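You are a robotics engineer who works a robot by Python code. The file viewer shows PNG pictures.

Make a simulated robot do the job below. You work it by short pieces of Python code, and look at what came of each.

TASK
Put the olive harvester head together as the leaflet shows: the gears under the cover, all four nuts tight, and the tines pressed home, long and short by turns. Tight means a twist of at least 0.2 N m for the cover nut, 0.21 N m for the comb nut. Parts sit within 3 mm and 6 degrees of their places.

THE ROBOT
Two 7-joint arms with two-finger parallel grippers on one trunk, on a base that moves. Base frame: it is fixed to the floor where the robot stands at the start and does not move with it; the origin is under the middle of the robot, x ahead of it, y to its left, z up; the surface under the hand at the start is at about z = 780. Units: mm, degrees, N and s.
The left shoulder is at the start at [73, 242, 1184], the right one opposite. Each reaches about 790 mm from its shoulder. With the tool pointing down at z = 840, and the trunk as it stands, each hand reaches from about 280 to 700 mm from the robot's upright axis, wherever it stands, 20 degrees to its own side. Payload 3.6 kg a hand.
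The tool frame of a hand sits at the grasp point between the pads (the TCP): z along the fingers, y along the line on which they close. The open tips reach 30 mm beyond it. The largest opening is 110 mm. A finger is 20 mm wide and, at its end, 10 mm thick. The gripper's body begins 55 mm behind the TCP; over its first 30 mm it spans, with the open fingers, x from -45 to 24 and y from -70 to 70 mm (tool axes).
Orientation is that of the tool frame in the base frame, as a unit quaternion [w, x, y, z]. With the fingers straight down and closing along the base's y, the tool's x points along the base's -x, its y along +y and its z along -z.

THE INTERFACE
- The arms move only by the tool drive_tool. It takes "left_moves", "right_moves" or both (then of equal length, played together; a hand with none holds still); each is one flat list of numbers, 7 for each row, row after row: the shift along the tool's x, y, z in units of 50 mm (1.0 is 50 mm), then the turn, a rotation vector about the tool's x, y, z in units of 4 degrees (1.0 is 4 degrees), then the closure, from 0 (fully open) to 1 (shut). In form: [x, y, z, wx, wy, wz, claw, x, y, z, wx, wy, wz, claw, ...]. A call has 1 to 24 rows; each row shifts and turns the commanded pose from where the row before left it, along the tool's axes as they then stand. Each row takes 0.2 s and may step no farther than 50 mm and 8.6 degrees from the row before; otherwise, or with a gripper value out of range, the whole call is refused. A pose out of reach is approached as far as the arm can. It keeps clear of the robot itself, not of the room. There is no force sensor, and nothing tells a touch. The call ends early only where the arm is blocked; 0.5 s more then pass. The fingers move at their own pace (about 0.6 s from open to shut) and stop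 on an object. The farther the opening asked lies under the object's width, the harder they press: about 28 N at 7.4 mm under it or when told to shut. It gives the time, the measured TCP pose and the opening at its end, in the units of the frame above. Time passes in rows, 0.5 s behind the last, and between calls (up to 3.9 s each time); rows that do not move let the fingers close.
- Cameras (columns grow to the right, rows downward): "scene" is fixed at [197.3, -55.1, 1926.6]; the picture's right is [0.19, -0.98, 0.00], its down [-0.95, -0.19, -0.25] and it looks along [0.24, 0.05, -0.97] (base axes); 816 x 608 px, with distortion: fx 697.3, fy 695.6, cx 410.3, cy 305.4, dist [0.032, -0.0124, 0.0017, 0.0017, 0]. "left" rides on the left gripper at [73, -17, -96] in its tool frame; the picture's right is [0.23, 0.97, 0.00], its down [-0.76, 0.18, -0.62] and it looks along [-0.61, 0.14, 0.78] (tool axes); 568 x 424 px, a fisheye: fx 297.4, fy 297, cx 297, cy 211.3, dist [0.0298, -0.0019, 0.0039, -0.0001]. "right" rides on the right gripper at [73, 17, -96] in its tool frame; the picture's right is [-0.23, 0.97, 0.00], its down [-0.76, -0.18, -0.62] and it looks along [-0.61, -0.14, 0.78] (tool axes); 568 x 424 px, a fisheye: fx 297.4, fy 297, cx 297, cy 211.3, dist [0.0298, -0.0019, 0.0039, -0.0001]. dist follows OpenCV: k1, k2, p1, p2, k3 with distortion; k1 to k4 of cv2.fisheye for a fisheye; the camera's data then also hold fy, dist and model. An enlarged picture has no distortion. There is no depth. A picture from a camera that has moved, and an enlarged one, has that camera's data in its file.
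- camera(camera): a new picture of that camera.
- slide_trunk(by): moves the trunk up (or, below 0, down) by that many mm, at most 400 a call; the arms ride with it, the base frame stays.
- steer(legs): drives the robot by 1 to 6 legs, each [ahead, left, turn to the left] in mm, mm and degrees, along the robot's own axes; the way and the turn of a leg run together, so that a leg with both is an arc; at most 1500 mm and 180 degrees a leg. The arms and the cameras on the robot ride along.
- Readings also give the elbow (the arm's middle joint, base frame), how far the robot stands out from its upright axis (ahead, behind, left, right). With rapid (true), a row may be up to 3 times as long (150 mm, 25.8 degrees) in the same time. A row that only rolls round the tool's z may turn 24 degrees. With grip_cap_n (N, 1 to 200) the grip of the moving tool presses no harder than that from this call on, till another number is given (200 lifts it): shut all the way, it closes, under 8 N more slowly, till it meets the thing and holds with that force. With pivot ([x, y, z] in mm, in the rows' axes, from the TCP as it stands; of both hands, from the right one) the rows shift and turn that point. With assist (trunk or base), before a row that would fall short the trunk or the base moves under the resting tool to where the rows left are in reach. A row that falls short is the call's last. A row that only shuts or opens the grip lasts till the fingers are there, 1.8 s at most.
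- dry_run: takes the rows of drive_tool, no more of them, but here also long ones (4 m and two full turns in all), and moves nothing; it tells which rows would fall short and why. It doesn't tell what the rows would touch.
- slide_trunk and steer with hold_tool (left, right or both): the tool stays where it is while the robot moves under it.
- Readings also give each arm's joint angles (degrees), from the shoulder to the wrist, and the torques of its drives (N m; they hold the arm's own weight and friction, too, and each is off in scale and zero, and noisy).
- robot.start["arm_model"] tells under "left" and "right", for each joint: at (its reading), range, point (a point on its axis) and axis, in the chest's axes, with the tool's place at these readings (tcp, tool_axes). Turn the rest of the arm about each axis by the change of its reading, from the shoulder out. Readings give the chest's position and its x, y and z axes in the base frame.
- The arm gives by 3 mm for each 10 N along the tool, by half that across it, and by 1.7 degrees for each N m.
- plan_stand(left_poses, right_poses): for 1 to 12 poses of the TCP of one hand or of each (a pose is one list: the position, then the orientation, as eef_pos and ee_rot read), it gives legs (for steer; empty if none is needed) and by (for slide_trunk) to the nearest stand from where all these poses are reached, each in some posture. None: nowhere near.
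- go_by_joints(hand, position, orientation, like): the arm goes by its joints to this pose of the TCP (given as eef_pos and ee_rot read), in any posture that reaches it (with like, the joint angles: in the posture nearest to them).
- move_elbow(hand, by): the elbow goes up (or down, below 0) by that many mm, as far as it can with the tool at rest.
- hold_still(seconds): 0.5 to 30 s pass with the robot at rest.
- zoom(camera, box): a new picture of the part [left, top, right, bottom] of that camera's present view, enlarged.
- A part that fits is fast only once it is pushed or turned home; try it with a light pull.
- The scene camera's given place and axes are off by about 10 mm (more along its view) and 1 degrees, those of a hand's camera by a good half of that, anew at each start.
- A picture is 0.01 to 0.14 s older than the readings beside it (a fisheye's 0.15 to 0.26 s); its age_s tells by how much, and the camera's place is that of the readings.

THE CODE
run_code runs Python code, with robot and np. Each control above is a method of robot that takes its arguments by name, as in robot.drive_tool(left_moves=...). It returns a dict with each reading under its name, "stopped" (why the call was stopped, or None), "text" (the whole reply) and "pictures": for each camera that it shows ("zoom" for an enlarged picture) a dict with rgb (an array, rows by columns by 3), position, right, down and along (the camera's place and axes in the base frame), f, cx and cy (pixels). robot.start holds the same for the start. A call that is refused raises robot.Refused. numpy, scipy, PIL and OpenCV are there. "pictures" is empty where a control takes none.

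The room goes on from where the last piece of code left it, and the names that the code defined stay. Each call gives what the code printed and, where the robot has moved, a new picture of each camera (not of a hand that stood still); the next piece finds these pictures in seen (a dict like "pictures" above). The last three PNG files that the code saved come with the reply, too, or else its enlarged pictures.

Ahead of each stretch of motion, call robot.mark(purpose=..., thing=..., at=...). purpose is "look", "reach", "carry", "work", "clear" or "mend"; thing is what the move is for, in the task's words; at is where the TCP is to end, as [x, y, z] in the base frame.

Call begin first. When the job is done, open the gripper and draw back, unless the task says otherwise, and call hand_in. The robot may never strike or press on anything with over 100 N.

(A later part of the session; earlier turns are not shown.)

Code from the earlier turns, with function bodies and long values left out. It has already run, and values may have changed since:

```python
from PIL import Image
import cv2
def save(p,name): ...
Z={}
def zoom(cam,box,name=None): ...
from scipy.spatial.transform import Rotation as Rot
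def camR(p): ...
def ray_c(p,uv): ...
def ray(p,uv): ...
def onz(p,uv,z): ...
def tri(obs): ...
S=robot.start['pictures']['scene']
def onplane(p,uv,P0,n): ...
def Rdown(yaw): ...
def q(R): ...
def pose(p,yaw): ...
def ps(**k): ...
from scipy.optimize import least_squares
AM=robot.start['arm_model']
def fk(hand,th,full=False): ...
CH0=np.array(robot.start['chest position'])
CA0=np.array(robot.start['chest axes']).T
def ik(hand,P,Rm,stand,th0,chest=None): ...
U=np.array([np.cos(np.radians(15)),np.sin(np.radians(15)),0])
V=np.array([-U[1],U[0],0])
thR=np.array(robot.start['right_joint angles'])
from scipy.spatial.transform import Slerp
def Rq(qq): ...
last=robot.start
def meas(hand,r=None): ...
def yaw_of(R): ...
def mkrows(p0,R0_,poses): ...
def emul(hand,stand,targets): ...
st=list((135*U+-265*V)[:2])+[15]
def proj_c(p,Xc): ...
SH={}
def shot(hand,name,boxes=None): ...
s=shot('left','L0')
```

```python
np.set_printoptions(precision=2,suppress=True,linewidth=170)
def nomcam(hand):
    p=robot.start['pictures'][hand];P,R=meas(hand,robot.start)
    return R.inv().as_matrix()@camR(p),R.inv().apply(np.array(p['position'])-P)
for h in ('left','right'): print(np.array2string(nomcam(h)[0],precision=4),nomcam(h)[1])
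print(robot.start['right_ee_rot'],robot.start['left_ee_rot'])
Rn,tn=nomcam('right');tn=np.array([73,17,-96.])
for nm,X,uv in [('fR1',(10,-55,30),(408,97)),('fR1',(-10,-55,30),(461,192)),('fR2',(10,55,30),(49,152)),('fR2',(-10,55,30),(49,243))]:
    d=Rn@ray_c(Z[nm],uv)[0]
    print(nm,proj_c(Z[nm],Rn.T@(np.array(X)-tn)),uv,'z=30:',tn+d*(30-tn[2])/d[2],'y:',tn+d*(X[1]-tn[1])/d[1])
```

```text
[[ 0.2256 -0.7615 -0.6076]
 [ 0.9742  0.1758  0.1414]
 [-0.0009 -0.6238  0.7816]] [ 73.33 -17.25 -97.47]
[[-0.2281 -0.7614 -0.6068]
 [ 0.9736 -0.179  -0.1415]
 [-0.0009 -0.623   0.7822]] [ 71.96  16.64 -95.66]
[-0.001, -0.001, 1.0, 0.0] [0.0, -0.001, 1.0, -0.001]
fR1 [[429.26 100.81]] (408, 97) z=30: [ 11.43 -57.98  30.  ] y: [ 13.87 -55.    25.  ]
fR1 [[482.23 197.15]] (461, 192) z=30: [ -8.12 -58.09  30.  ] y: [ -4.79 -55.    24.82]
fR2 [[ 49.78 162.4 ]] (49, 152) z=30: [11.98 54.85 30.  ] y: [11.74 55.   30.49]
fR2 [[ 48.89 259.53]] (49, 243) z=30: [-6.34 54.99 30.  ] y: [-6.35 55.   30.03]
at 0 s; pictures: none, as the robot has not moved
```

```python
print(onz(Z['a1'],[(0,145),(228,0)],795)@np.c_[U,V])
def show(r,hands=('left','right')):
    global last
    last=r
    print('stopped',r['stopped'],'t',r['t'],'base',r.get('robot x, y, heading'),'chest',r.get('chest position'))
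    for h in hands:
        if h+'_eef_pos' in r:
            P,R=meas(h,r);z=R.as_matrix()[:,2]
            print(h,P,'yaw %.1f'%yaw_of(R),'tilt',np.degrees(z[:2]),'w',r[h+'_grip_width'],'J',r[h+'_joint angles'],'T',r[h+'_joint torques'])
robot.mark(purpose='reach',thing='small gear',at=[648,-268,825])
r=robot.steer(legs=[[169,-246,15]]);show(r);print(r['text'])
```

```text
[[ 300.94 -640.53]
 [ 302.39 -428.14]]
stopped None t 3.2 base [204.3, -218.2, 15.2] chest [256.0, -205.6, 1186.9]
left [ 639.9  127.2 1175.8] yaw 15.3 tilt [0. 0.] w 109.8 J [125.1, 38.9, -96.0, 87.4, 155.4, -127.0, 94.6] T [10.47, -2.27, 4.86, -1.8, -0.02, -0.06, -0.08]
right [ 614.7 -247.4 1170.8] yaw 15.4 tilt [-0.11 -0.02] w 109.9 J [133.5, 37.1, -96.8, 113.7, -95.8, 113.0, -141.6] T [12.82, -2.24, 7.89, -2.67, 0.19, 0.0, 0.14]
t: 3.2
left_eef_pos: [639.9, 127.2, 1175.8]
left_ee_rot: [0.0, -0.133, 0.991, 0.0]
left_grip_width: 109.8
left_joint angles: [125.1, 38.9, -96.0, 87.4, 155.4, -127.0, 94.6]
left_joint torques: [10.47, -2.27, 4.86, -1.8, -0.02, -0.06, -0.08]
left_elbow: [389.8, 260.9, 1297.7]
right_eef_pos: [614.7, -247.4, 1170.8]
right_ee_rot: [-0.001, -0.134, 0.991, 0.0]
right_grip_width: 109.9
right_joint angles: [133.5, 37.1, -96.8, 113.7, -95.8, 113.0, -141.6]
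right_joint torques: [12.82, -2.24, 7.89, -2.67, 0.19, 0.0, 0.14]
right_elbow: [594.8, -536.8, 1332.9]
trunk travel left (down, up): [-300.0, 463.0]
robot x, y, heading: [204.3, -218.2, 15.2]
stands out: [565.0, 320.0, 484.0, 471.0]
chest position: [256.0, -205.6, 1186.9]
chest axes: [[0.9541, 0.2603, -0.1482], [-0.2632, 0.9647, 0.0002], [0.1431, 0.0388, 0.989]]
at 3 s; pictures: scene, right, left
```

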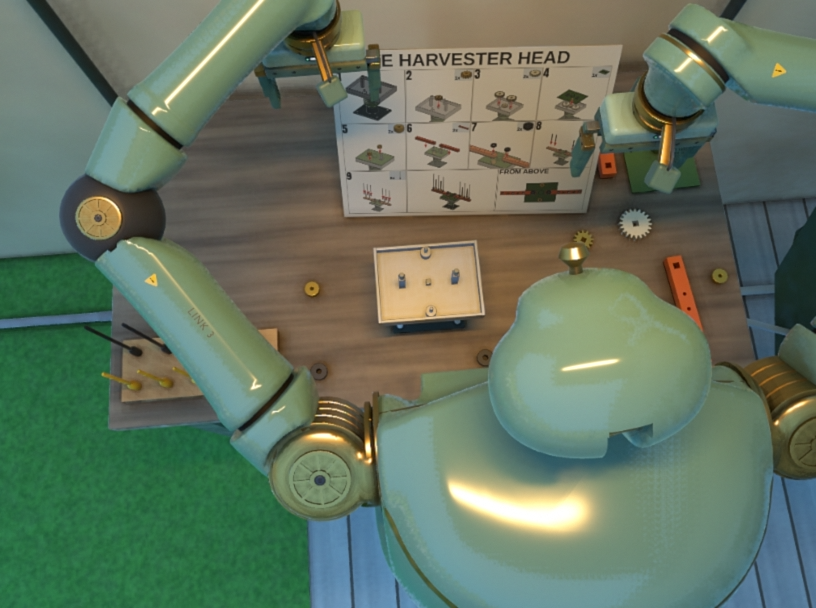

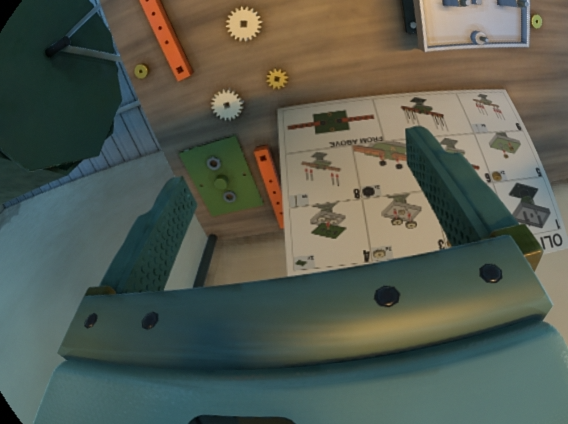

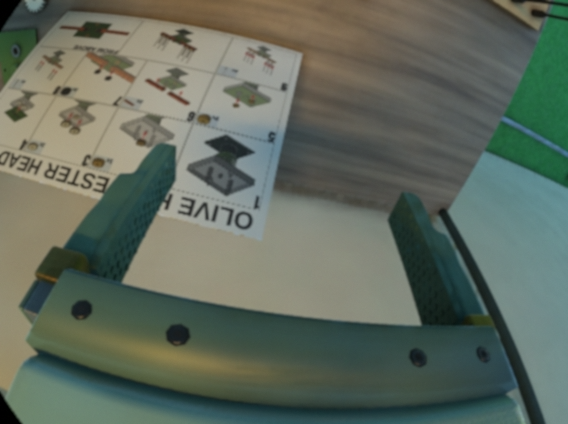

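```python
s=shot('right','R1');s2=shot('left','L1')
zoom('scene',[365,232,495,330],'h2')
zoom('right',[195,0,315,125],'g1')
zoom('right',[165,120,305,260],'g2')
```

```text
at 3 s; pictures: h2.png, g1.png, g2.png
```

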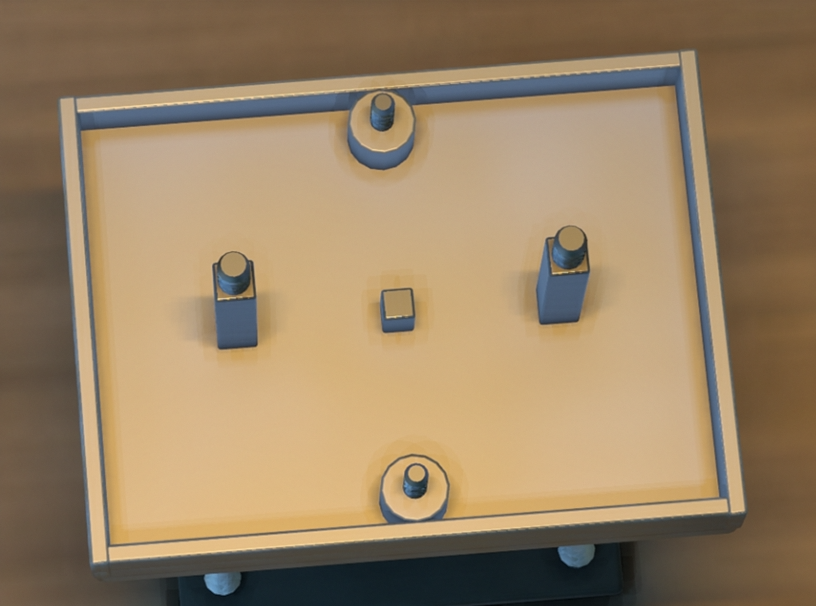

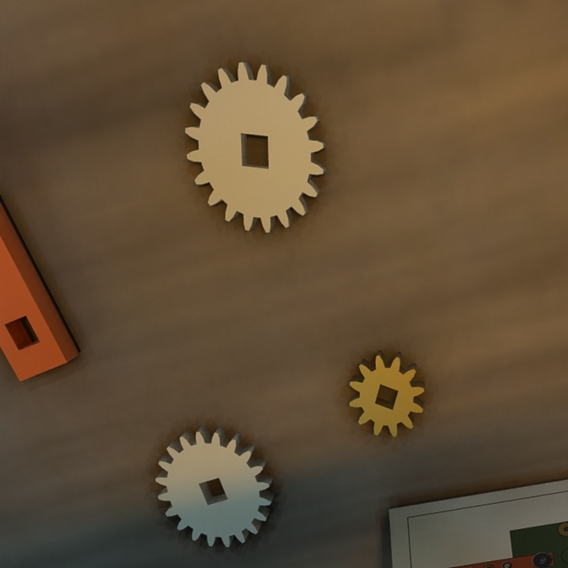

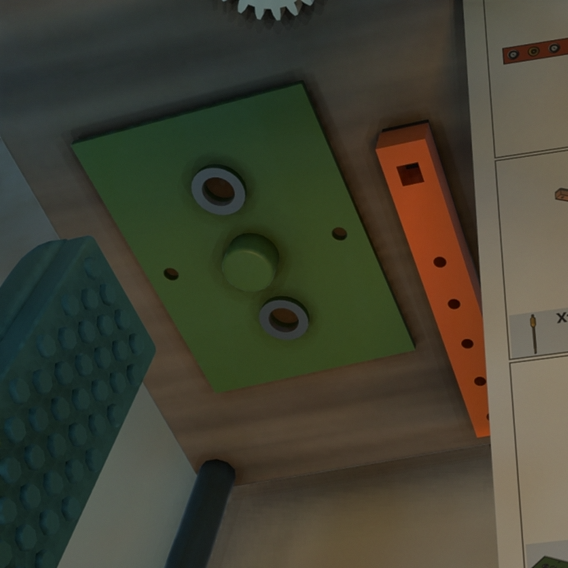

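```python
a1,g1,g2=Z['a1'],Z['g1'],Z['g2']
for n,o in dict(gA=[(a1,(367.5,345.5)),(g1,(213,490))],pin=[(a1,(442.5,289)),(g1,(386,397))],gB=[(a1,(344,211)),(g1,(255,150.5))],
  cv1=[(a1,(402,383)),(g2,(303,84))],cv2=[(a1,(306,427)),(g2,(72,144))],ring=[(a1,(377,434)),(g2,(218,191))],h1=[(a1,(440,439)),(g2,(339,233.5))],h2=[(a1,(366,469)),(g2,(171,274))],
  knob=[(a1,(401,463)),(g2,(248,264))],comb2=[(a1,(463,415)),(g2,(410,174))],leaf=[(a1,(463,330)),(g1,(389,508))]).items(): print(n,*tri(o))
for n,cs in dict(pin=[(380,385),(398,390),(393,409),(375,403)],gB=[(242,133),(269,136),(268,168),(241,165)],gA=[(199,483),(220,477),(227,497),(206,503)]).items():
    P=onz(g1,cs,800);d=np.roll(P,-1,0)-P;print(n,np.linalg.norm(d,axis=1),np.degrees(np.arctan2(d[:,1],d[:,0]))%90)
zoom('right',[258,60,296,98],'g3');zoom('right',[205,82,251,128],'g4');zoom('right',[218,0,270,50],'g5')
```

```text
gA [ 698.57 -360.29  790.04] [1.47 1.47]
pin [ 654.07 -276.73  789.19] [1.36 1.36]
gB [ 564.99 -327.78  789.33] [1.68 1.68]
cv1 [ 761.02 -351.54  777.62] [0.79 0.79]
cv2 [ 794.99 -464.9   780.25] [1.52 1.52]
ring [ 815.33 -396.57  785.4 ] [1.41 1.41]
h1 [ 839.46 -339.22  782.53] [1.6 1.6]
h2 [ 867.13 -429.02  782.64] [1.44 1.44]
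knob [ 851.9  -383.83  794.79] [2.2 2.2]
comb2 [ 795.99 -300.53  797.37] [1.22 1.22]
leaf [ 707.32 -275.87  781.03] [1.7 1.7]
pin [8.16 8.28 8.34 7.86] [77.58 74.24 74.6  72.79]
gB [10.35 10.22 10.52 10.21] [86.93 83.08 86.84 82.11]
gA [10.65  9.43 10.79  9.48] [17.04 13.87 17.24 13.06]
at 3 s; pictures: g3.png, g4.png, g5.png
```

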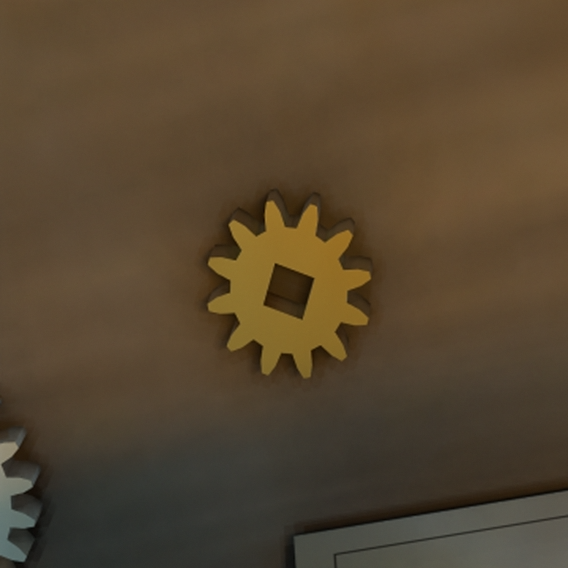

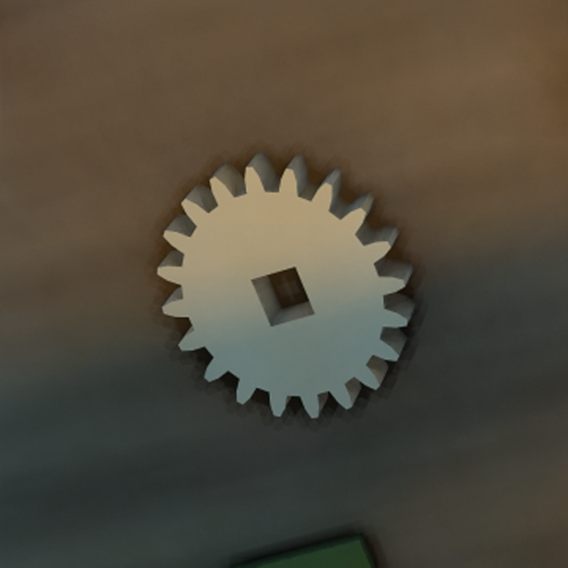

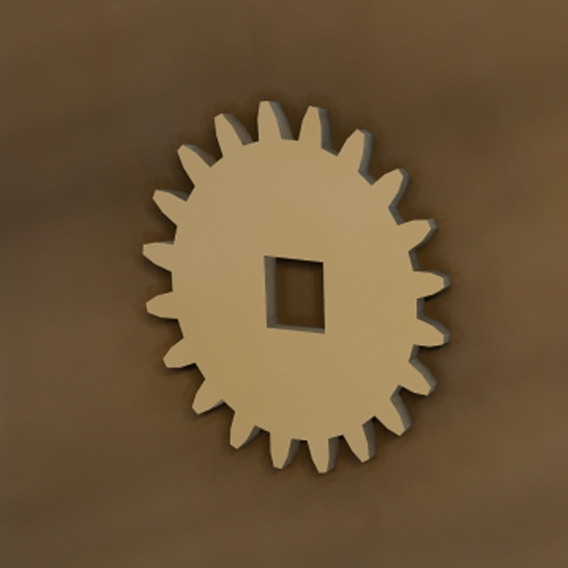

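```python
CMD={h:[meas(h)[0],Rdown(15.3),110.] for h in ('left','right')}
def path(hand,wps,vmax=42.,wmax=7.5,nmin=2,ease=True,wspan=(0.0,0.8),blend=40.):
    """wps: list of (P,R or yaw,width or None); corners rounded; returns poses for rows"""
    p0,R0_,w0=CMD[hand];Ps=[np.array(p0,float)];Rs=[R0_];Ws=[w0]
    for P,R,w in wps:
        Ps.append(np.array(P,float));Rs.append(Rs[-1] if R is None else (R if isinstance(R,Rot) else Rdown(R)));Ws.append(Ws[-1] if w is None else w)
    c=[max(np.linalg.norm(Ps[i+1]-Ps[i])/vmax,np.degrees((Rs[i].inv()*Rs[i+1]).magnitude())/wmax,1e-3) for i in range(len(wps))]
    s=np.r_[0,np.cumsum(c)];Pa=np.array(Ps);sl=Slerp(s,Rot.concatenate(Rs))
    lin=lambda x:np.array([np.interp(x,s,Pa[:,k]) for k in range(3)])
    def pos(x):
        for i in range(1,len(s)-1):
            a=min(blend/max(np.linalg.norm(Ps[i]-Ps[i-1]),1e-6),0.5)*c[i-1];b=min(blend/max(np.linalg.norm(Ps[i+1]-Ps[i]),1e-6),0.5)*c[i]
            if s[i]-a<x<s[i]+b:
                t=(x-s[i]+a)/(a+b);return (1-t)**2*lin(s[i]-a)+2*t*(1-t)*Ps[i]+t*t*lin(s[i]+b)
        return lin(x)
    n=max(nmin,int(np.ceil(s[-1]+(1.5 if ease else 0))))
    while True:
        v=np.ones(n)
        if ease and n>=3:
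            v[0]=0.55;v[-1]=0.35
            if n>=5: v[-2]=0.75
        xs=np.minimum(np.cumsum(v)/v.sum()*s[-1],s[-1])
        out=[(pos(x),sl(x),float(np.interp(x,s,Ws))) for x in xs]
        pp=[p0]+[o[0] for o in out];rr=[R0_]+[o[1] for o in out]
        if max(np.linalg.norm(np.diff(pp,axis=0),axis=1))<49.5 and max(np.degrees((rr[i].inv()*rr[i+1]).magnitude()) for i in range(n))<8.5: return out
        n+=1
def play(hand,poses,quiet=False,**kw):
    r=None
    for i in range(0,len(poses),24):
        ch=poses[i:i+24];p0,R0_,w0=CMD[hand]
        r=robot.drive_tool(**{hand+'_moves':mkrows(p0,R0_,ch)},**kw)
        CMD[hand]=[np.array(ch[-1][0],float),ch[-1][1],ch[-1][2]]
        global last
        last=r
        if r['stopped']: print('STOPPED',r['stopped']);break
    if not quiet: rep(hand)
    return r
def rep(hand):
    r=last;P,R=meas(hand);c=CMD[hand]
    print(hand,'t',r['t'],'P',P,'yaw %.1f'%yaw_of(R),'dP',P-c[0],'dR',np.degrees((R*c[1].inv()).as_rotvec()),'w',r[hand+'_grip_width'],'J',r[hand+'_joint angles'],'T',r[hand+'_joint torques'],'ch',r['chest position'])
def dry(hand,poses):
    p0,R0_,_=CMD[hand]
    if len(poses)>24: poses=[poses[i] for i in np.linspace(0,len(poses)-1,24).astype(int)]
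    t=robot.dry_run(**{hand+'_moves':mkrows(p0,R0_,poses)})['text'];return t
def move(hand,wps,kw={},quiet=False,**k):
    ps_=path(hand,wps,**k);t=dry(hand,ps_)
    if 'every row' not in t: print('NOT RUN:',t);raise RuntimeError(t)
    return play(hand,ps_,quiet=quiet,**kw)
r=move('right',[((653,-276,895),0,52)]);print(r['text'])
s=shot('right','R2')
```

```text
right t 5.4 P [ 651.5 -274.1  894.3] yaw 0.3 dP [-1.5  1.9 -0.7] dR [-0.11  0.11  0.34] w 52.2 J [100.6, 41.3, -111.9, 116.5, -122.2, 84.4, -113.2] T [14.0, -0.46, 8.07, 1.25, 0.16, -0.01, 0.17] ch [255.5, -205.4, 1186.9]
t: 5.4
left_eef_pos: [638.1, 128.2, 1175.9]
left_ee_rot: [0.0, -0.133, 0.991, 0.0]
left_grip_width: 109.8
left_joint angles: [125.1, 38.9, -96.0, 87.3, 155.4, -127.0, 94.6]
left_joint torques: [10.8, -3.36, 5.03, -1.24, -0.05, 0.04, -0.02]
left_elbow: [389.8, 260.9, 1297.7]
right_eef_pos: [651.5, -274.1, 894.3]
right_ee_rot: [-0.001, -0.003, 1.0, -0.001]
right_grip_width: 52.2
right_joint angles: [100.6, 41.3, -111.9, 116.5, -122.2, 84.4, -113.2]
right_joint torques: [14.0, -0.46, 8.07, 1.25, 0.16, -0.01, 0.17]
right_elbow: [629.8, -545.3, 1183.8]
right joints allow a turn about the tool's z of: [310.0, -70.0]
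trunk travel left (down, up): [-300.0, 463.0]
robot x, y, heading: [204.1, -218.0, 15.2]
stands out: [565.0, 320.0, 484.0, 498.0]
chest position: [255.5, -205.4, 1186.9]
chest axes: [[0.9541, 0.2603, -0.1479], [-0.2632, 0.9648, 0.0], [0.1427, 0.0389, 0.989]]
at 5 s; pictures: scene, right, 083_zoom.png, 084_zoom.png, 085_zoom.png
```

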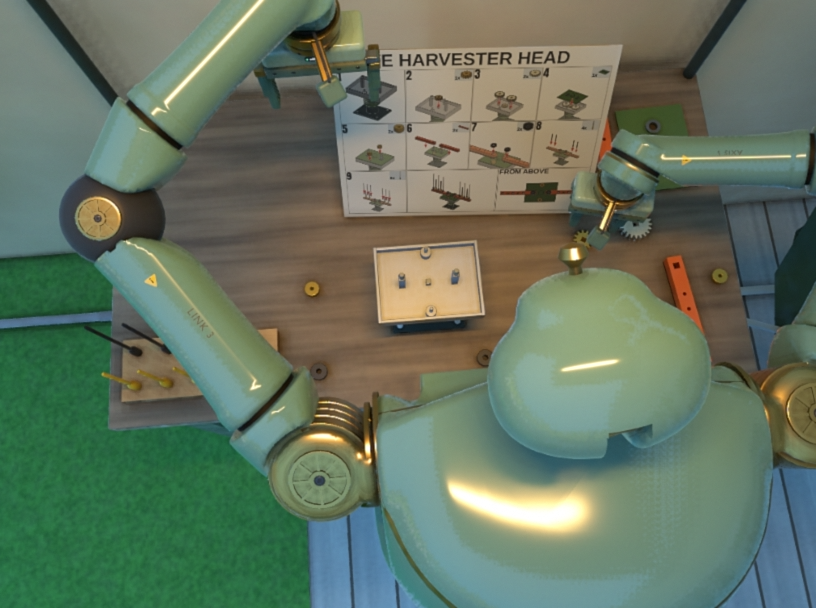

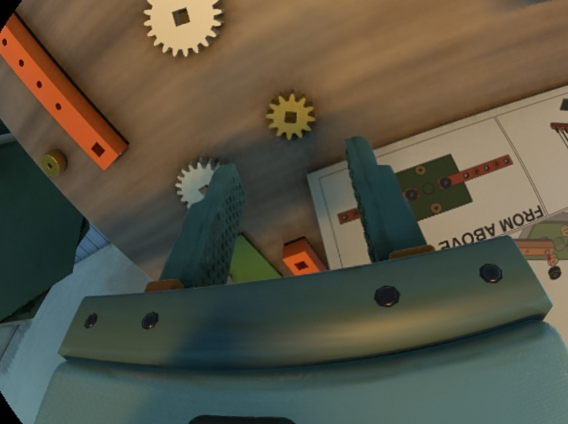

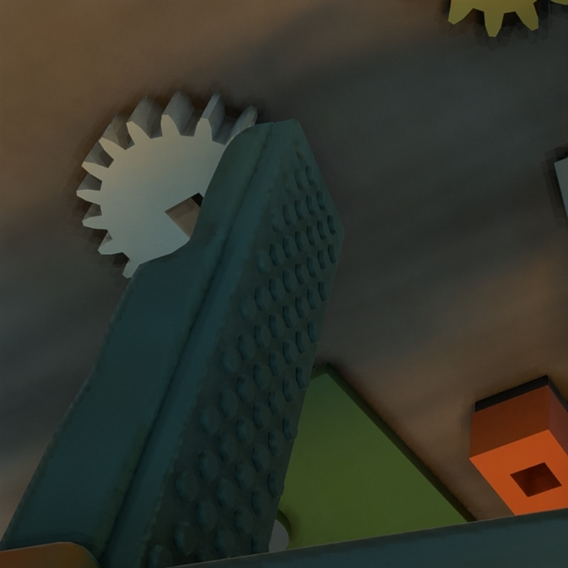

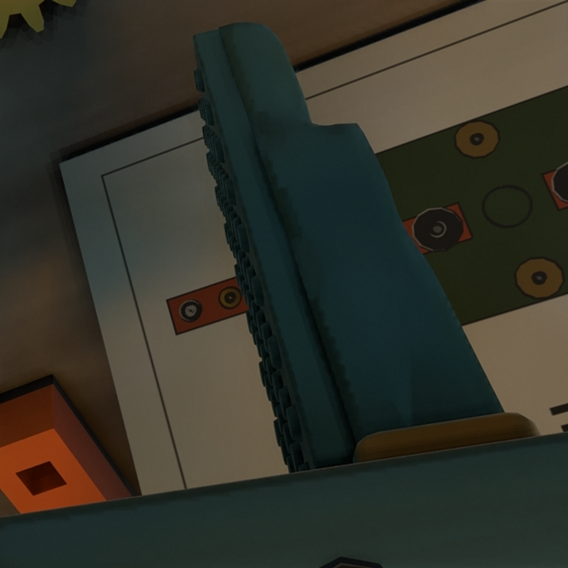

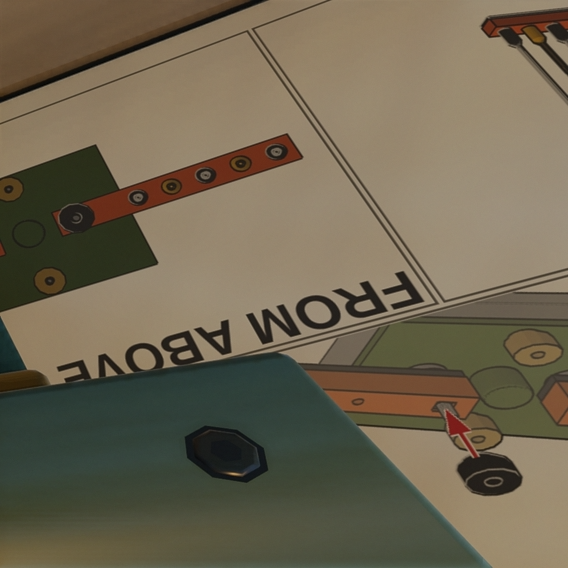

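```python
np.set_printoptions(precision=2,suppress=True,linewidth=170)
pl=robot.camera(camera='left')['pictures']['left']
print(SH['L1']['base']['position'],pl['position'],np.degrees(Rot.from_matrix(camR(pl)@camR(SH['L1']['base']).T).as_rotvec()))
def fkw(hand,r):
    p,R=fk(hand,r[hand+'_joint angles']);A=np.array(r['chest axes']).T
    return A@p+r['chest position'],A@R
for n in ('R0','R1','R2','L0','L1'):
    s=SH[n];h=s['hand'];P,R=meas(h,s['last']);p,Rf=fkw(h,s['last'])
    print(n,'cam in tool',R.inv().apply(s['base']['position']-P),'fk-P',p-P,'cam in fk',Rf.T@(s['base']['position']-p),np.degrees(Rot.from_matrix(R.inv().as_matrix()@camR(s['base'])@nomcam(h)[0].T).as_rotvec()))
```

```text
[ 573.2   90.8 1272.2] [ 572.7   91.1 1272.4] [-0.01 -0.02  0.  ]
R0 cam in tool [ 71.96  16.64 -95.66] fk-P [-1.65  0.23  0.9 ] cam in fk [ 70.21  16.27 -94.85] [0. 0. 0.]
R1 cam in tool [ 71.03  17.36 -95.75] fk-P [-0.18 -0.49  0.56] cam in fk [ 70.63  17.68 -95.28] [0.12 0.05 0.14]
R2 cam in tool [ 70.99  16.54 -94.69] fk-P [-0.17 -1.    0.81] cam in fk [ 70.92  17.36 -93.84] [0.04 0.07 0.02]
L0 cam in tool [ 73.33 -17.25 -97.47] fk-P [-1.14  0.77  0.45] cam in fk [ 72.15 -17.85 -97.08] [0. 0. 0.]
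L1 cam in tool [ 73.94 -17.53 -96.4 ] fk-P [-1.22 -0.68  0.8 ] cam in fk [ 72.52 -17.27 -95.63] [ 0.05  0.02 -0.12]
at 5 s; pictures: none, as the robot has not moved
```

```python
from scipy.ndimage import map_coordinates, gaussian_filter
# nominal (reported) camera in the tool frame, averaged
NOM={}
def upd_nom(hand):
    Rs=[];ts=[]
    for s in SH.values():
        if s['hand']==hand:
            P,R=meas(hand,s['last']);Rs.append(R.inv()*Rot.from_matrix(camR(s['base'])));ts.append(R.inv().apply(s['base']['position']-P))
    NOM[hand]=(Rot.concatenate(Rs).mean().as_matrix(),np.mean(ts,0))
upd_nom('left');upd_nom('right')
def toolpose(hand,pic):
    Rn,tn=NOM[hand];R=camR(pic)@Rn.T;return np.array(pic['position'])-R@tn,R
DEL={'left':np.zeros(6),'right':np.zeros(6)}   # true camera = nominal turned (deg, tool axes) and shifted (mm)
def cam_in_tool(hand,d=None):
    d=DEL[hand] if d is None else d;Rn,tn=NOM[hand]
    return Rot.from_rotvec(np.radians(d[:3])).as_matrix()@Rn,tn+d[3:]
def campose(s,d=None,e=None):
    P,R=toolpose(s['hand'],s['base'])
    if e is not None: R=Rot.from_rotvec(np.radians(e[:3])).as_matrix()@R;P=P+e[3:]
    Rc,tc=cam_in_tool(s['hand'],d);return R@Rc,P+R@tc
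def prep(t):
    if 'g' not in t:
        a=t['rgb'].astype(np.float32);t['g']=np.stack([gaussian_filter(np.sqrt(a[...,k]+4)*16,0.8) for k in range(3)],-1)
    return t['g']
def find_edges(s,Xc,Tc,rng_mm,thr=2.0,w_near=0.5,pol=None):
    """Xc points, Tc tangents in camera frame -> idx, measured normalized xy, normal, strength"""
    n=len(Xc);best=np.full(n,-1);bf=np.zeros(n);xy=Xc[:,:2]/Xc[:,2:];X2=Xc+Tc*0.05;t2=X2[:,:2]/X2[:,2:]-xy
    t2/=np.linalg.norm(t2,axis=1)[:,None]+1e-12;nr=np.c_[t2[:,1],-t2[:,0]]
    for k,t in enumerate(s['tiles']):
        uv=xy*t['f']+[t['cx'],t['cy']];H,W=t['rgb'].shape[:2];m=rng_mm*t['f']/Xc[:,2]+4
        ok=(Xc[:,2]>5)&(uv[:,0]>m)&(uv[:,0]<W-1-m)&(uv[:,1]>m)&(uv[:,1]<H-1-m)&(t['f']>bf)
        best[ok]=k;bf[ok]=t['f']
    I=[];M=[];N=[];G=[]
    for k,t in enumerate(s['tiles']):
        ii=np.where(best==k)[0]
        if not len(ii): continue
        g=prep(t);uv=xy[ii]*t['f']+[t['cx'],t['cy']];L=max(2.5,rng_mm*t['f']/np.median(Xc[ii,2]));o=np.arange(-L-1,L+1.01,0.5)
        prof=0
        for a in (-1.5,0,1.5):
            pts=uv[:,None,:]+o[None,:,None]*nr[ii][:,None,:]+a*t2[ii][:,None,:]
            prof=prof+np.stack([map_coordinates(g[...,c],[pts[...,1],pts[...,0]],order=1,mode='nearest') for c in range(3)],-1)/3
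        d=(prof[:,2:]-prof[:,:-2]);oo=o[1:-1];mag=np.linalg.norm(d,axis=2)
        if pol is not None:
            pv=pol[ii];has=np.linalg.norm(pv,axis=1)>0
            mag=np.where(has[:,None],np.maximum(np.einsum('ijk,ik->ij',d,pv),0),mag)
        pk=np.zeros_like(mag,bool);pk[:,1:-1]=(mag[:,1:-1]>=mag[:,:-2])&(mag[:,1:-1]>mag[:,2:])
        sc=np.where(pk,mag*(1-w_near*np.abs(oo)/L),0);j=sc.argmax(1);ar=np.arange(len(ii))
        good=(sc[ar,j]>0)&(mag[ar,j]>thr);j=np.clip(j,1,len(oo)-2)
        a,b,c=mag[ar,j-1],mag[ar,j],mag[ar,j+1];off=oo[j]+0.5*np.clip(0.5*(a-c)/(a-2*b+c-1e-9),-1,1)
        I+=list(ii[good]);M+=list((xy[ii]+nr[ii]*(off/t['f'])[:,None])[good]);N+=list(nr[ii][good]);G+=list(b[good])
    return np.array(I,int),np.array(M).reshape(-1,2),np.array(N).reshape(-1,2),np.array(G)
def seg(a,b,n,m=0.12):
    a=np.array(a,float);b=np.array(b,float);t=np.linspace(m,1-m,n)[:,None];d=(b-a)/np.linalg.norm(b-a)
    return np.c_[a+(b-a)*t,np.tile(d,(n,1))]
def circ(c,r,n,a0=0,a1=360):
    a=np.radians(a0+(np.arange(n)+0.5)/n*(a1-a0));return np.c_[c[0]+r*np.cos(a),c[1]+r*np.sin(a),np.full(n,c[2]),-np.sin(a),np.cos(a),np.zeros(n)]
def rect(c,hx,hy,n,m=0.15):
    x,y,z=c;C=[(x+hx,y-hy,z),(x+hx,y+hy,z),(x-hx,y+hy,z),(x-hx,y-hy,z)]
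    return np.vstack([seg(C[i],C[(i+1)%4],n,m) for i in range(4)])
def xf(E,R,t): return np.c_[E[:,:3]@R.T+t,E[:,3:]@R.T]
def Rz(a): return Rot.from_euler('z',a,degrees=True).as_matrix()
def gear_edges(N,ph,rt,rr,wt,wm,wr,hs,z=0):
    rm=(rt+rr)/2
    T=np.vstack([seg((rr,-wr,z),(rm,-wm,z),1,0.5),seg((rm,-wm,z),(rt,-wt,z),2,0.3),seg((rt,-wt,z),(rt,wt,z),1,0.5),seg((rt,wt,z),(rm,wm,z),2,0.3),seg((rm,wm,z),(rr,wr,z),1,0.5),circ((0,0,z),rr,1,180/N-1,180/N+1)])
    return np.vstack([xf(T,Rz(ph+360/N*k),0) for k in range(N)]+[rect((0,0,z),hs/2,hs/2,8)])
def view(s,E_c,name,pad=0.15,found=None,size=760,gain=1.0,center=None):
    """re-render the tiles as a pinhole view looking at the points, with overlay"""
    X=E_c[:,:3];c=(X/np.linalg.norm(X,axis=1)[:,None]).mean(0) if center is None else np.array(center[:3],float);c/=np.linalg.norm(c)
    Rt,_=cam_in_tool(s['hand']) if s['hand'] in NOM else (None,None)
    ax=np.cross([0,1,0],c);ax/=np.linalg.norm(ax);ay=np.cross(c,ax);Rv=np.array([ax,ay,c])
    Xv=X@Rv.T;h=np.abs(Xv[:,:2]/Xv[:,2:]).max()*(1+pad) if center is None else center[3];f=size/2/h
    gx,gy=np.meshgrid((np.arange(size)-size/2)/f,(np.arange(size)-size/2)/f);D=np.stack([gx,gy,np.ones_like(gx)],-1)@Rv
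    uv=proj_c(s['base'],D.reshape(-1,3)).reshape(size,size,2).astype(np.float32)
    img=cv2.remap(s['base']['rgb'],uv[...,0],uv[...,1],cv2.INTER_LINEAR)
    for t in sorted(s['tiles'],key=lambda t:t['f']):
        u=(D[...,0]/D[...,2]*t['f']+t['cx']).astype(np.float32);v=(D[...,1]/D[...,2]*t['f']+t['cy']).astype(np.float32);H,W=t['rgb'].shape[:2]
        m=(D[...,2]>0)&(u>=0)&(u<=W-1)&(v>=0)&(v<=H-1);img[m]=cv2.remap(t['rgb'],u,v,cv2.INTER_CUBIC)[m]
    img=np.ascontiguousarray((255*(img/255.)**(0.75/gain)).astype(np.uint8))
    def dot(P,col):
        Pv=P@Rv.T
        for x,y in Pv[:,:2]/Pv[:,2:]*f+size/2:
            if 0<=x<size and 0<=y<size: cv2.circle(img,(int(round(x*16)),int(round(y*16))),18,col,-1,cv2.LINE_AA,4)
    if name and name[-1]!='_': dot(X,(255,0,255))
    if found is not None and len(found): dot(np.c_[found,np.ones(len(found))],(0,255,0))
    Image.fromarray(img).save(name+'.png');VW[name]=dict(Rv=Rv,f=f,c=size/2,s=s)
VW={}
def vray(name,uv):
    w=VW[name];d=np.array([(uv[0]-w['c'])/w['f'],(uv[1]-w['c'])/w['f'],1])@w['Rv'];return d/np.linalg.norm(d)
def fit(x0,items,prior,ranges=(3,1.5,0.7,0.4),fs=0.12,extra=None,verbose=True,thr=2.0):
    """items: list of (shot, fn(x)->edges in camera frame [,mask fn]); prior: sigma per parameter"""
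    x0=np.array(x0,float);x=x0.copy();prior=np.array(prior,float)
    for rg in ranges:
        obs=[]
        for it in items:
            E=it[1](x);I,M,N,G=find_edges(it[0],E[:,:3],E[:,3:6],rg,thr=thr,pol=E[:,6:9] if E.shape[1]>6 else None)
            if len(it)>2 and len(I): k=it[2](E[I]);I,M,N,G=I[k],M[k],N[k],G[k]
            obs.append((I,M,N,np.linalg.norm(E[I,:3],axis=1),E[I,2]))
        sc=max(fs,rg/5)
        def res(x,raw=False):
            out=[]
            for it,(I,M,N,D,Zc) in zip(items,obs):
                X=it[1](x)[I,:3];r=((X[:,:2]/X[:,2:]-M)*N).sum(1)*Zc*Zc/D;out.append(r)
            if raw: return out
            out=[np.sign(r)*np.sqrt(np.log1p((r/(sc*np.maximum(1,o[3]/170)))**2))*0.6 for r,o in zip(out,obs)]
            return np.concatenate(out+[(x-x0)/prior]+([extra(x)] if extra else []))
        sol=least_squares(res,x,x_scale=np.minimum(prior,1),max_nfev=25);x=sol.x
    rs=res(x,True);sd=np.sqrt(np.diag(np.linalg.pinv(sol.jac.T@sol.jac)))
    if verbose: print('n',[len(r) for r in rs],'med',np.array([np.median(np.abs(r)) if len(r) else 0 for r in rs]))
    return x,sd,obs
def w2c(s,E,d=None,e=None):
    R,t=campose(s,d,e);return np.c_[(E[:,:3]-t)@R,E[:,3:6]@R,E[:,6:]]
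def addtile(s,Xw,pad=1.25,cam=False):
    Xc=Xw[:,:3] if cam else w2c(s,np.c_[Xw[:,:3],Xw[:,:3]])[:,:3]
    uv=proj_c(s['base'],Xc);c=(uv.max(0)+uv.min(0))/2;h=max((uv.max(0)-uv.min(0)).max()/2*pad,40)
    b=[max(0,c[0]-h),max(0,c[1]-h),min(568,c[0]+h),min(424,c[1]+h)]
    s['tiles'].append(zoom(s['hand'],[int(round(v)) for v in b]))
SH['R1']['tiles']+=[Z['g1'],Z['g2'],Z['g3'],Z['g4'],Z['g5']];SH['R0']['tiles']+=[Z['a1'],Z['a2'],Z['fR1'],Z['fR2']]
PIN=[12,0,17.5,11.9,0.75,1.9,2.1,8.0];BIG=[20,9,27.5,21.9,0.8,1.9,2.1,10.2]
for c in [(654,-276.7,790),(565,-327.8,790)]: addtile(SH['R2'],circ(c,28,8))
E=xf(gear_edges(*PIN),Rz(-15),np.array([654,-276.7,789.5]))
view(SH['R2'],w2c(SH['R2'],E),'v1',pad=0.4);view(SH['R1'],w2c(SH['R1'],E),'v2',pad=0.4,size=500);view(SH['R0'],w2c(SH['R0'],E),'v3',pad=0.4,size=500)
```

```text
at 5 s; pictures: v1.png, v2.png, v3.png
```

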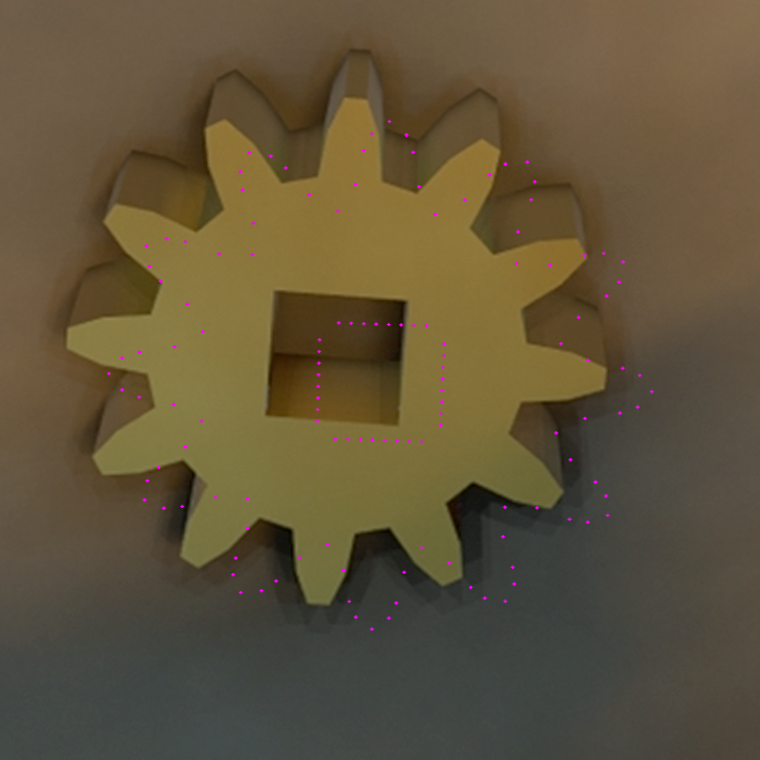

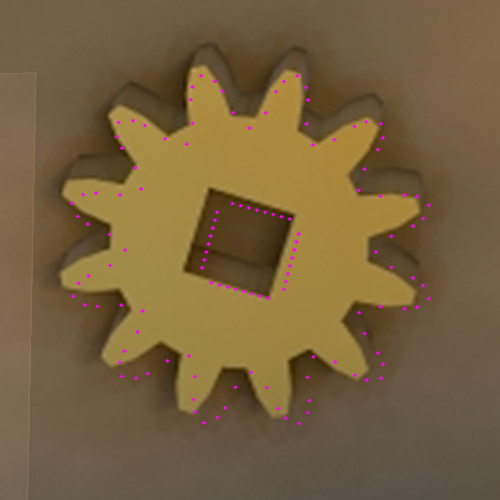

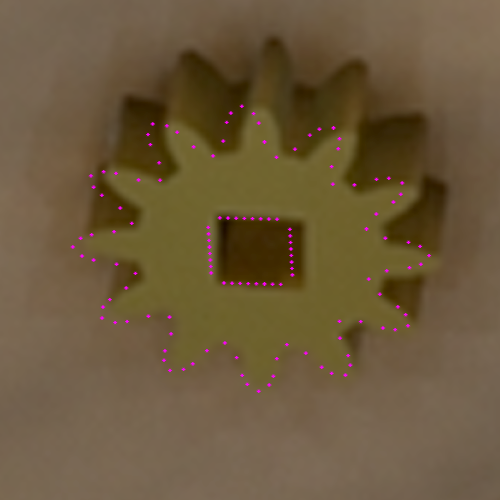

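```python
R0s,R1s,R2s=SH['R0'],SH['R1'],SH['R2'];t5,t6=R2s['tiles'][5],R2s['tiles'][6]
rc=lambda p,uv:ray_c(p,uv)[0]
PTS=dict(
 pin=[(R0s,vray('v3',(260,253))),(R1s,vray('v2',(240,243))),(R2s,vray('v1',(337,358)))],
 gA=[(R0s,rc(a1,(367.5,345.5))),(R1s,rc(Z['g4'],(283,296)))],
 gB=[(R0s,rc(a1,(344,211))),(R1s,rc(Z['g5'],(295,294))),(R2s,rc(R2s['base'],(181,16)))],
 cv1=[(R0s,rc(a1,(402,383))),(R1s,rc(g2,(303,84)))],cv2=[(R0s,rc(a1,(306,427))),(R1s,rc(g2,(72,144)))],
 comb2=[(R0s,rc(a1,(463,415))),(R1s,rc(g2,(410,174))),(R2s,rc(t6,(42,479)))],
 leaf=[(R0s,rc(a1,(463,330))),(R1s,rc(g1,(389,508))),(R2s,rc(t6,(60,163)))],
 leaf2=[(R1s,rc(Z['g3'],(335,554))),(R2s,rc(t6,(102,176)))],
 comb1=[(R1s,rc(g1,(22,332))),(R2s,rc(R2s['base'],(97.5,149)))])
FING={'right':[(109.9,1,-1,rc(Z['fR1'],(408,97))),(109.9,-1,-1,rc(Z['fR1'],(461,192))),(109.9,1,1,rc(Z['fR2'],(49,152))),(109.9,-1,1,rc(Z['fR2'],(49,243))),
 (52.2,1,-1,rc(t5,(298,120))),(52.2,-1,-1,rc(t5,(344,230))),(52.2,1,1,rc(t6,(193,35)))]}
def fing_res(hand,d,off,hw,sig=0.3):
    Rc,tc=cam_in_tool(hand,d);out=[]
    for w,sx,sy,r in FING[hand]:
        X=(np.array([sx*hw,sy*(w/2+off),30])-tc)@Rc;out+=list(np.cross(X,r)/sig)
    return np.array(out)
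def tri2(o,d,es=None):
    A=np.zeros((3,3));b=np.zeros(3);L=[]
    for s,r in o:
        R,t=campose(s,d,None if es is None else es.get(s['name']));dd=R@r;M=np.eye(3)-np.outer(dd,dd);A+=M;b+=M@t;L.append((dd,t))
    X=np.linalg.solve(A,b);return X,np.concatenate([np.cross(X-t,dd)/np.linalg.norm(X-t) for dd,t in L])
def f(x):
    return np.concatenate([tri2(o,x[:6])[1]/0.0015 for o in PTS.values()]+[fing_res('right',x[:6],x[6],x[7]),x[:3]/0.6,x[3:6]/5,[(x[6]-0.6)/0.4,(x[7]-9.5)/0.7]])
sol=least_squares(f,np.r_[np.zeros(6),0.6,9.5]);print(sol.x,np.sqrt(np.diag(np.linalg.inv(sol.jac.T@sol.jac))),sol.cost)
DEL['right']=sol.x[:6].copy();print(cam_in_tool('right')[1],fing_res('right',sol.x[:6],*sol.x[6:],sig=1).reshape(-1,3))
PW={}
for n,o in PTS.items(): X,r=tri2(o,sol.x[:6]);PW[n]=X;print(n,X,np.abs(r).max()*1000)
```

```text
[ 0.2   0.15  0.62 -2.26  2.88  1.24  0.66  9.31] [0.06 0.05 0.08 0.47 0.19 0.77 0.27 0.14] 5.830474834904097
[ 69.07  19.73 -94.13] [[ 0.27 -0.    0.11]
 [-0.25  0.01 -0.09]
 [-0.17  0.05  0.08]
 [ 0.35 -0.03 -0.14]
 [ 0.02  0.06  0.01]
 [-0.15 -0.05 -0.03]
 [-0.09  0.01  0.02]]
pin [ 653.15 -277.53  789.01] 0.8484502164574432
gA [ 697.98 -361.97  788.26] 0.09241289767069852
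gB [ 563.83 -327.59  789.28] 1.0703325601850413
cv1 [ 759.74 -353.64  776.58] 0.8593471226131546
cv2 [ 793.25 -467.9   778.45] 0.2129698931704956
comb2 [ 794.21 -302.45  797.86] 1.3425731094692808
leaf [ 706.82 -277.48  780.23] 0.7508375905300805
leaf2 [ 708.45 -268.16  787.23] 0.31940187825716343
comb1 [ 629.47 -433.56  797.46] 0.6041111986859194
at 5 s; pictures: none, as the robot has not moved
```

```python
def fgear(x,k):
    sh=x[6:12] if k==0 else x[12:18];p=x[18+4*k:22+4*k]
    return xf(gear_edges(*( [12,0] if k==0 else [20,9]),*sh),Rz(p[3]),p[:3])
def mk(si,s,ks): return (s,lambda x:w2c(s,np.vstack([fgear(x,k) for k in ks]),x[:6],x[30+6*si:36+6*si]))
x0=np.r_[DEL['right'],PIN[2:],BIG[2:],PW['pin'],-15.2,PW['gA'],15.3,PW['gB'],-5.3,np.zeros(18)]
pr=np.r_[[0.3]*3,[3]*3,[0.5]*12,[3,3,3,3]*3,[0.05,0.05,0.05,0.4,0.4,0.4]*3]
x,sd,obs=fit(x0,[mk(0,R0s,(0,1,2)),mk(1,R1s,(0,1,2)),mk(2,R2s,(0,2))],pr,ranges=(1.5,1.0,0.6),extra=lambda x:fing_res('right',x[:6],0.66,9.31))
print(x[:6],sd[:6]);print(x[6:12],x[12:18]);print(x[18:30].reshape(3,4),sd[18:30]);print(x[30:].reshape(3,6))
view(R2s,w2c(R2s,fgear(x,0),x[:6],x[42:48]),'v1',pad=0.2,size=560);view(R2s,w2c(R2s,fgear(x,2),x[:6],x[42:48]),'v2',pad=0.2,size=560)
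xg=x.copy()
```

```text
n [512, 511, 316] med [0.06 0.02 0.02]
[ 0.2   0.21  0.58 -2.38  2.85  1.15] [0.09 0.08 0.1  0.27 0.26 0.34]
[17.38 12.22  0.72  1.76  1.96  8.53] [27.4  22.18  0.75  1.77  1.98 10.53]
[[ 653.17 -277.71  788.14  -18.01]
 [ 697.97 -362.24  787.76   16.87]
 [ 563.79 -328.59  788.07   -3.54]] [0.5  0.45 0.75 0.16 0.56 0.53 0.85 0.16 0.47 0.48 0.65 0.12]
[[ 0.01 -0.01 -0.01  0.02  0.11  0.03]
 [-0.    0.    0.03  0.01 -0.07 -0.13]
 [-0.01  0.01 -0.01 -0.03 -0.01  0.14]]
at 5 s; pictures: v1.png, v2.png
```

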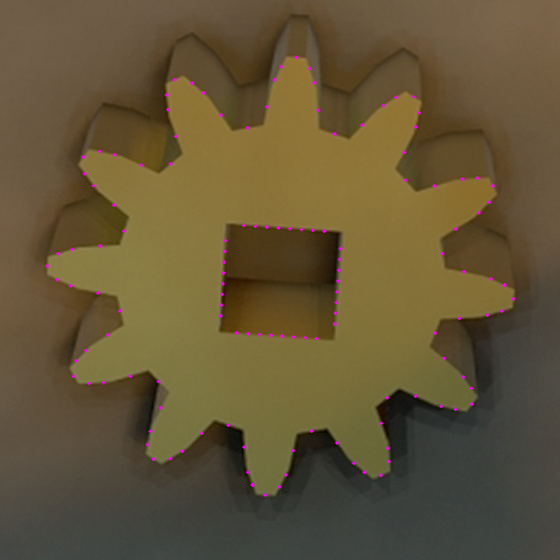

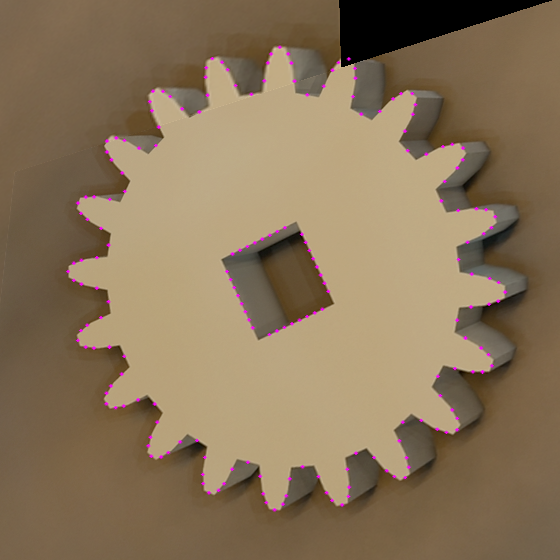

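```python
DEL['right']=xg[:6].copy();PIN=[12,0]+list(xg[6:12]);BIG=[20,9]+list(xg[12:18]);GP=xg[18:30].reshape(3,4)
def fb(x):
    E=gear_edges(*PIN,z=-x[0]);E=xf(E,Rz(GP[0,3]),GP[0,:3]);T=E[:96];k=(T[:,0]-GP[0,0]<-14)
    return w2c(R2s,T[k])
x,sd,_=fit([10],[(R2s,fb)],[2],ranges=(1,0.5));print('thick',x,sd)
def sync(hand):
    pic=last['pictures'].get(hand) if last.get('pictures') else None
    if pic is None: pic=robot.camera(camera=hand)['pictures'][hand]
    P,R=toolpose(hand,pic);c=CMD[hand];print('sync',hand,P,'dP',P-c[0],'dR',np.degrees((Rot.from_matrix(R)*c[1].inv()).as_rotvec()))
    CMD[hand]=[P,Rot.from_matrix(R),c[2]]
sync('right')
if abs(x[0]-10)<0.8:
    r=move('right',[((653.2,-277.7,812),-3,46)])
    s=shot('right','R3',[[200,80,380,260]]);addtile(s,circ(GP[0,:3],19,8))
    x,sd,_=fit(GP[0],[(s,lambda x:w2c(s,xf(gear_edges(*PIN),Rz(x[3]),x[:3])))],[2,2,2,2],ranges=(1.5,0.8,0.4));print(x,sd,toolpose('right',s['base'])[0])
    view(s,w2c(s,xf(gear_edges(*PIN),Rz(x[3]),x[:3])),'v1',pad=0.9,size=600)
```

```text
n [10] med [0.12]
thick [10.84] [0.65]
sync right [ 651.8  -274.36  893.59] dP [-1.2   1.64 -1.41] dR [-0.1   0.14  0.37]
at 5 s; pictures: none, as the robot has not moved
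```

```python
R_,t_=campose(R2s);nrm=Rz(GP[0,3])@[1,0,0]
for uv in [(280,279.5),(280,336.5)]:
    d=R_@vray('v1',uv);print(t_+d*((GP[0,:3]+nrm*PIN[7]/2-t_)@nrm)/(d@nrm))
for uv in [(299,15),(294,57)]:
    d=R_@vray('v1',uv);print(t_+d*((GP[0,:3]-nrm*PIN[2]-t_)@nrm)/(d@nrm))
nrm=Rz(GP[2,3])@[0,1,0]
for uv in [(272,288),(240,299)]:
    d=R_@vray('v2',uv);print(t_+d*((GP[2,:3]-nrm*BIG[7]/2-t_)@nrm)/(d@nrm))
```

```text
[ 657.24 -278.98  776.  ]
[ 657.33 -278.7   788.3 ]
[ 636.66 -272.27  776.44]
[ 636.62 -272.41  788.22]
[ 563.22 -333.83  776.3 ]
[ 563.52 -333.85  787.64]
at 5 s; pictures: none, as the robot has not moved
```

```python
TZ=776.2
r=move('right',[((653.2,-277.7,810.0),-3,46)])
s=shot('right','R3',[[200,80,380,260]]);addtile(s,circ(GP[0,:3],19,8))
x,sd,_=fit(GP[0],[(s,lambda x:w2c(s,xf(gear_edges(*PIN),Rz(x[3]),x[:3])))],[2,2,2,2],ranges=(1.5,0.8,0.4));print(x,sd,toolpose('right',s['base'])[0])
view(s,w2c(s,xf(gear_edges(*PIN),Rz(x[3]),x[:3])),'v1',pad=0.9,size=600)
```

```text
right t 6.7 P [ 653.8 -277.7  821. ] yaw -3.2 dP [ 0.6  0.  11. ] dR [ 1.26 -0.03 -0.21] w 45.3 J [90.6, 40.1, -113.7, 110.1, -127.9, 75.9, -108.0] T [6.68, -0.63, 2.46, -1.05, -0.47, -0.47, 0.15] ch [253.2, -204.9, 1186.8]
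n [32] med [0.12]
[ 652.45 -277.74  787.6   -18.3 ] [0.55 0.17 1.03 0.33] [ 653.9  -278.58  820.53]
at 7 s; pictures: scene, right, v1.png
```

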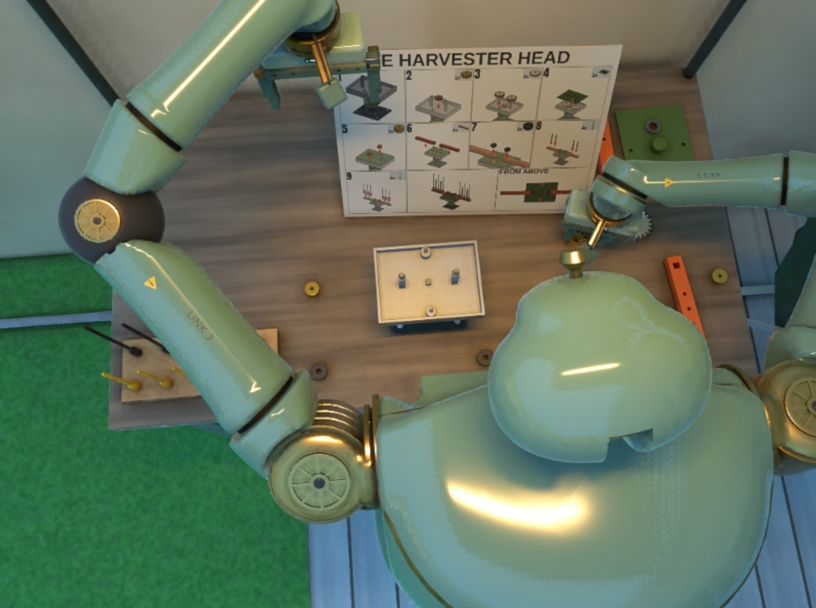

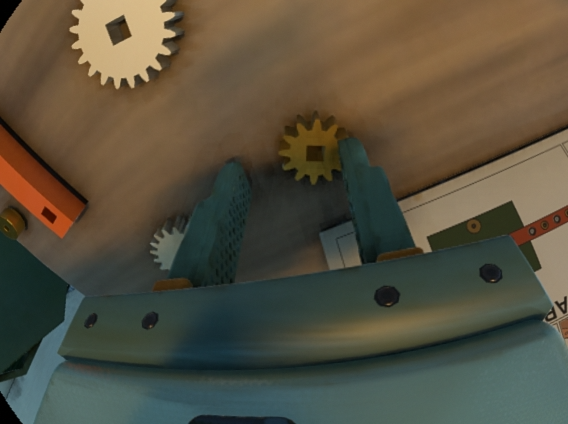

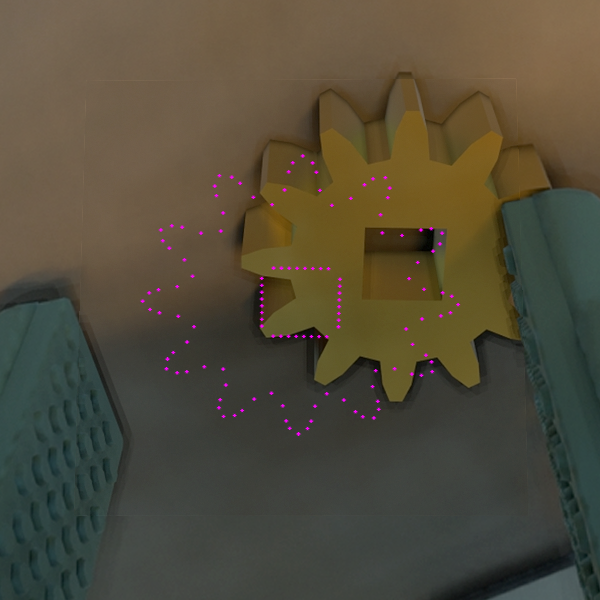

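```python
print(r['text'])
s=SH['R3']
for n in ('gB','comb1','leaf','gA'): 
    print(n,proj_c(s['base'],w2c(s,np.r_[PW[n],0,0,1][None])[:,:3]))
R_,t_=campose(s);d=R_@vray('v1',(404,264));print(t_+d*(788.1-t_[2])/d[2])
zoom('scene',[540,190,660,280],'z1')
view(s,w2c(s,np.vstack([xf(gear_edges(*BIG),Rz(GP[k,3]),GP[k,:3]) for k in (1,2)])),'v2',pad=0.1)
```

```text
t: 6.7
left_eef_pos: [636.4, 126.6, 1175.2]
left_ee_rot: [0.001, -0.133, 0.991, 0.0]
left_grip_width: 109.8
left_joint angles: [124.9, 38.9, -96.0, 87.4, 155.2, -126.9, 94.5]
left_joint torques: [10.6, -2.51, 4.5, -1.58, 0.02, -0.05, -0.04]
left_elbow: [389.8, 260.9, 1297.7]
right_eef_pos: [653.8, -277.7, 821.0]
right_ee_rot: [0.0, 0.028, 1.0, 0.011]
right_grip_width: 45.3
right_joint angles: [90.6, 40.1, -113.7, 110.1, -127.9, 75.9, -108.0]
right_joint torques: [6.68, -0.63, 2.46, -1.05, -0.47, -0.47, 0.15]
right_elbow: [626.9, -542.8, 1139.4]
right joints allow a turn about the tool's z of: [310.0, -80.0]
trunk travel left (down, up): [-300.0, 463.0]
robot x, y, heading: [204.1, -218.1, 15.1]
stands out: [563.0, 320.0, 484.0, 494.0]
chest position: [253.2, -204.9, 1186.8]
chest axes: [[0.9545, 0.26, -0.1459], [-0.2628, 0.9648, -0.0001], [0.1408, 0.0385, 0.9893]]
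gB [[119.29  29.97]]
comb1 [[ 49.01 214.6 ]]
leaf [[319.31 231.52]]
gA [[189.77 258.71]]
[ 651.09 -265.53  788.1 ]
at 7 s; pictures: z1.png, v2.png
```

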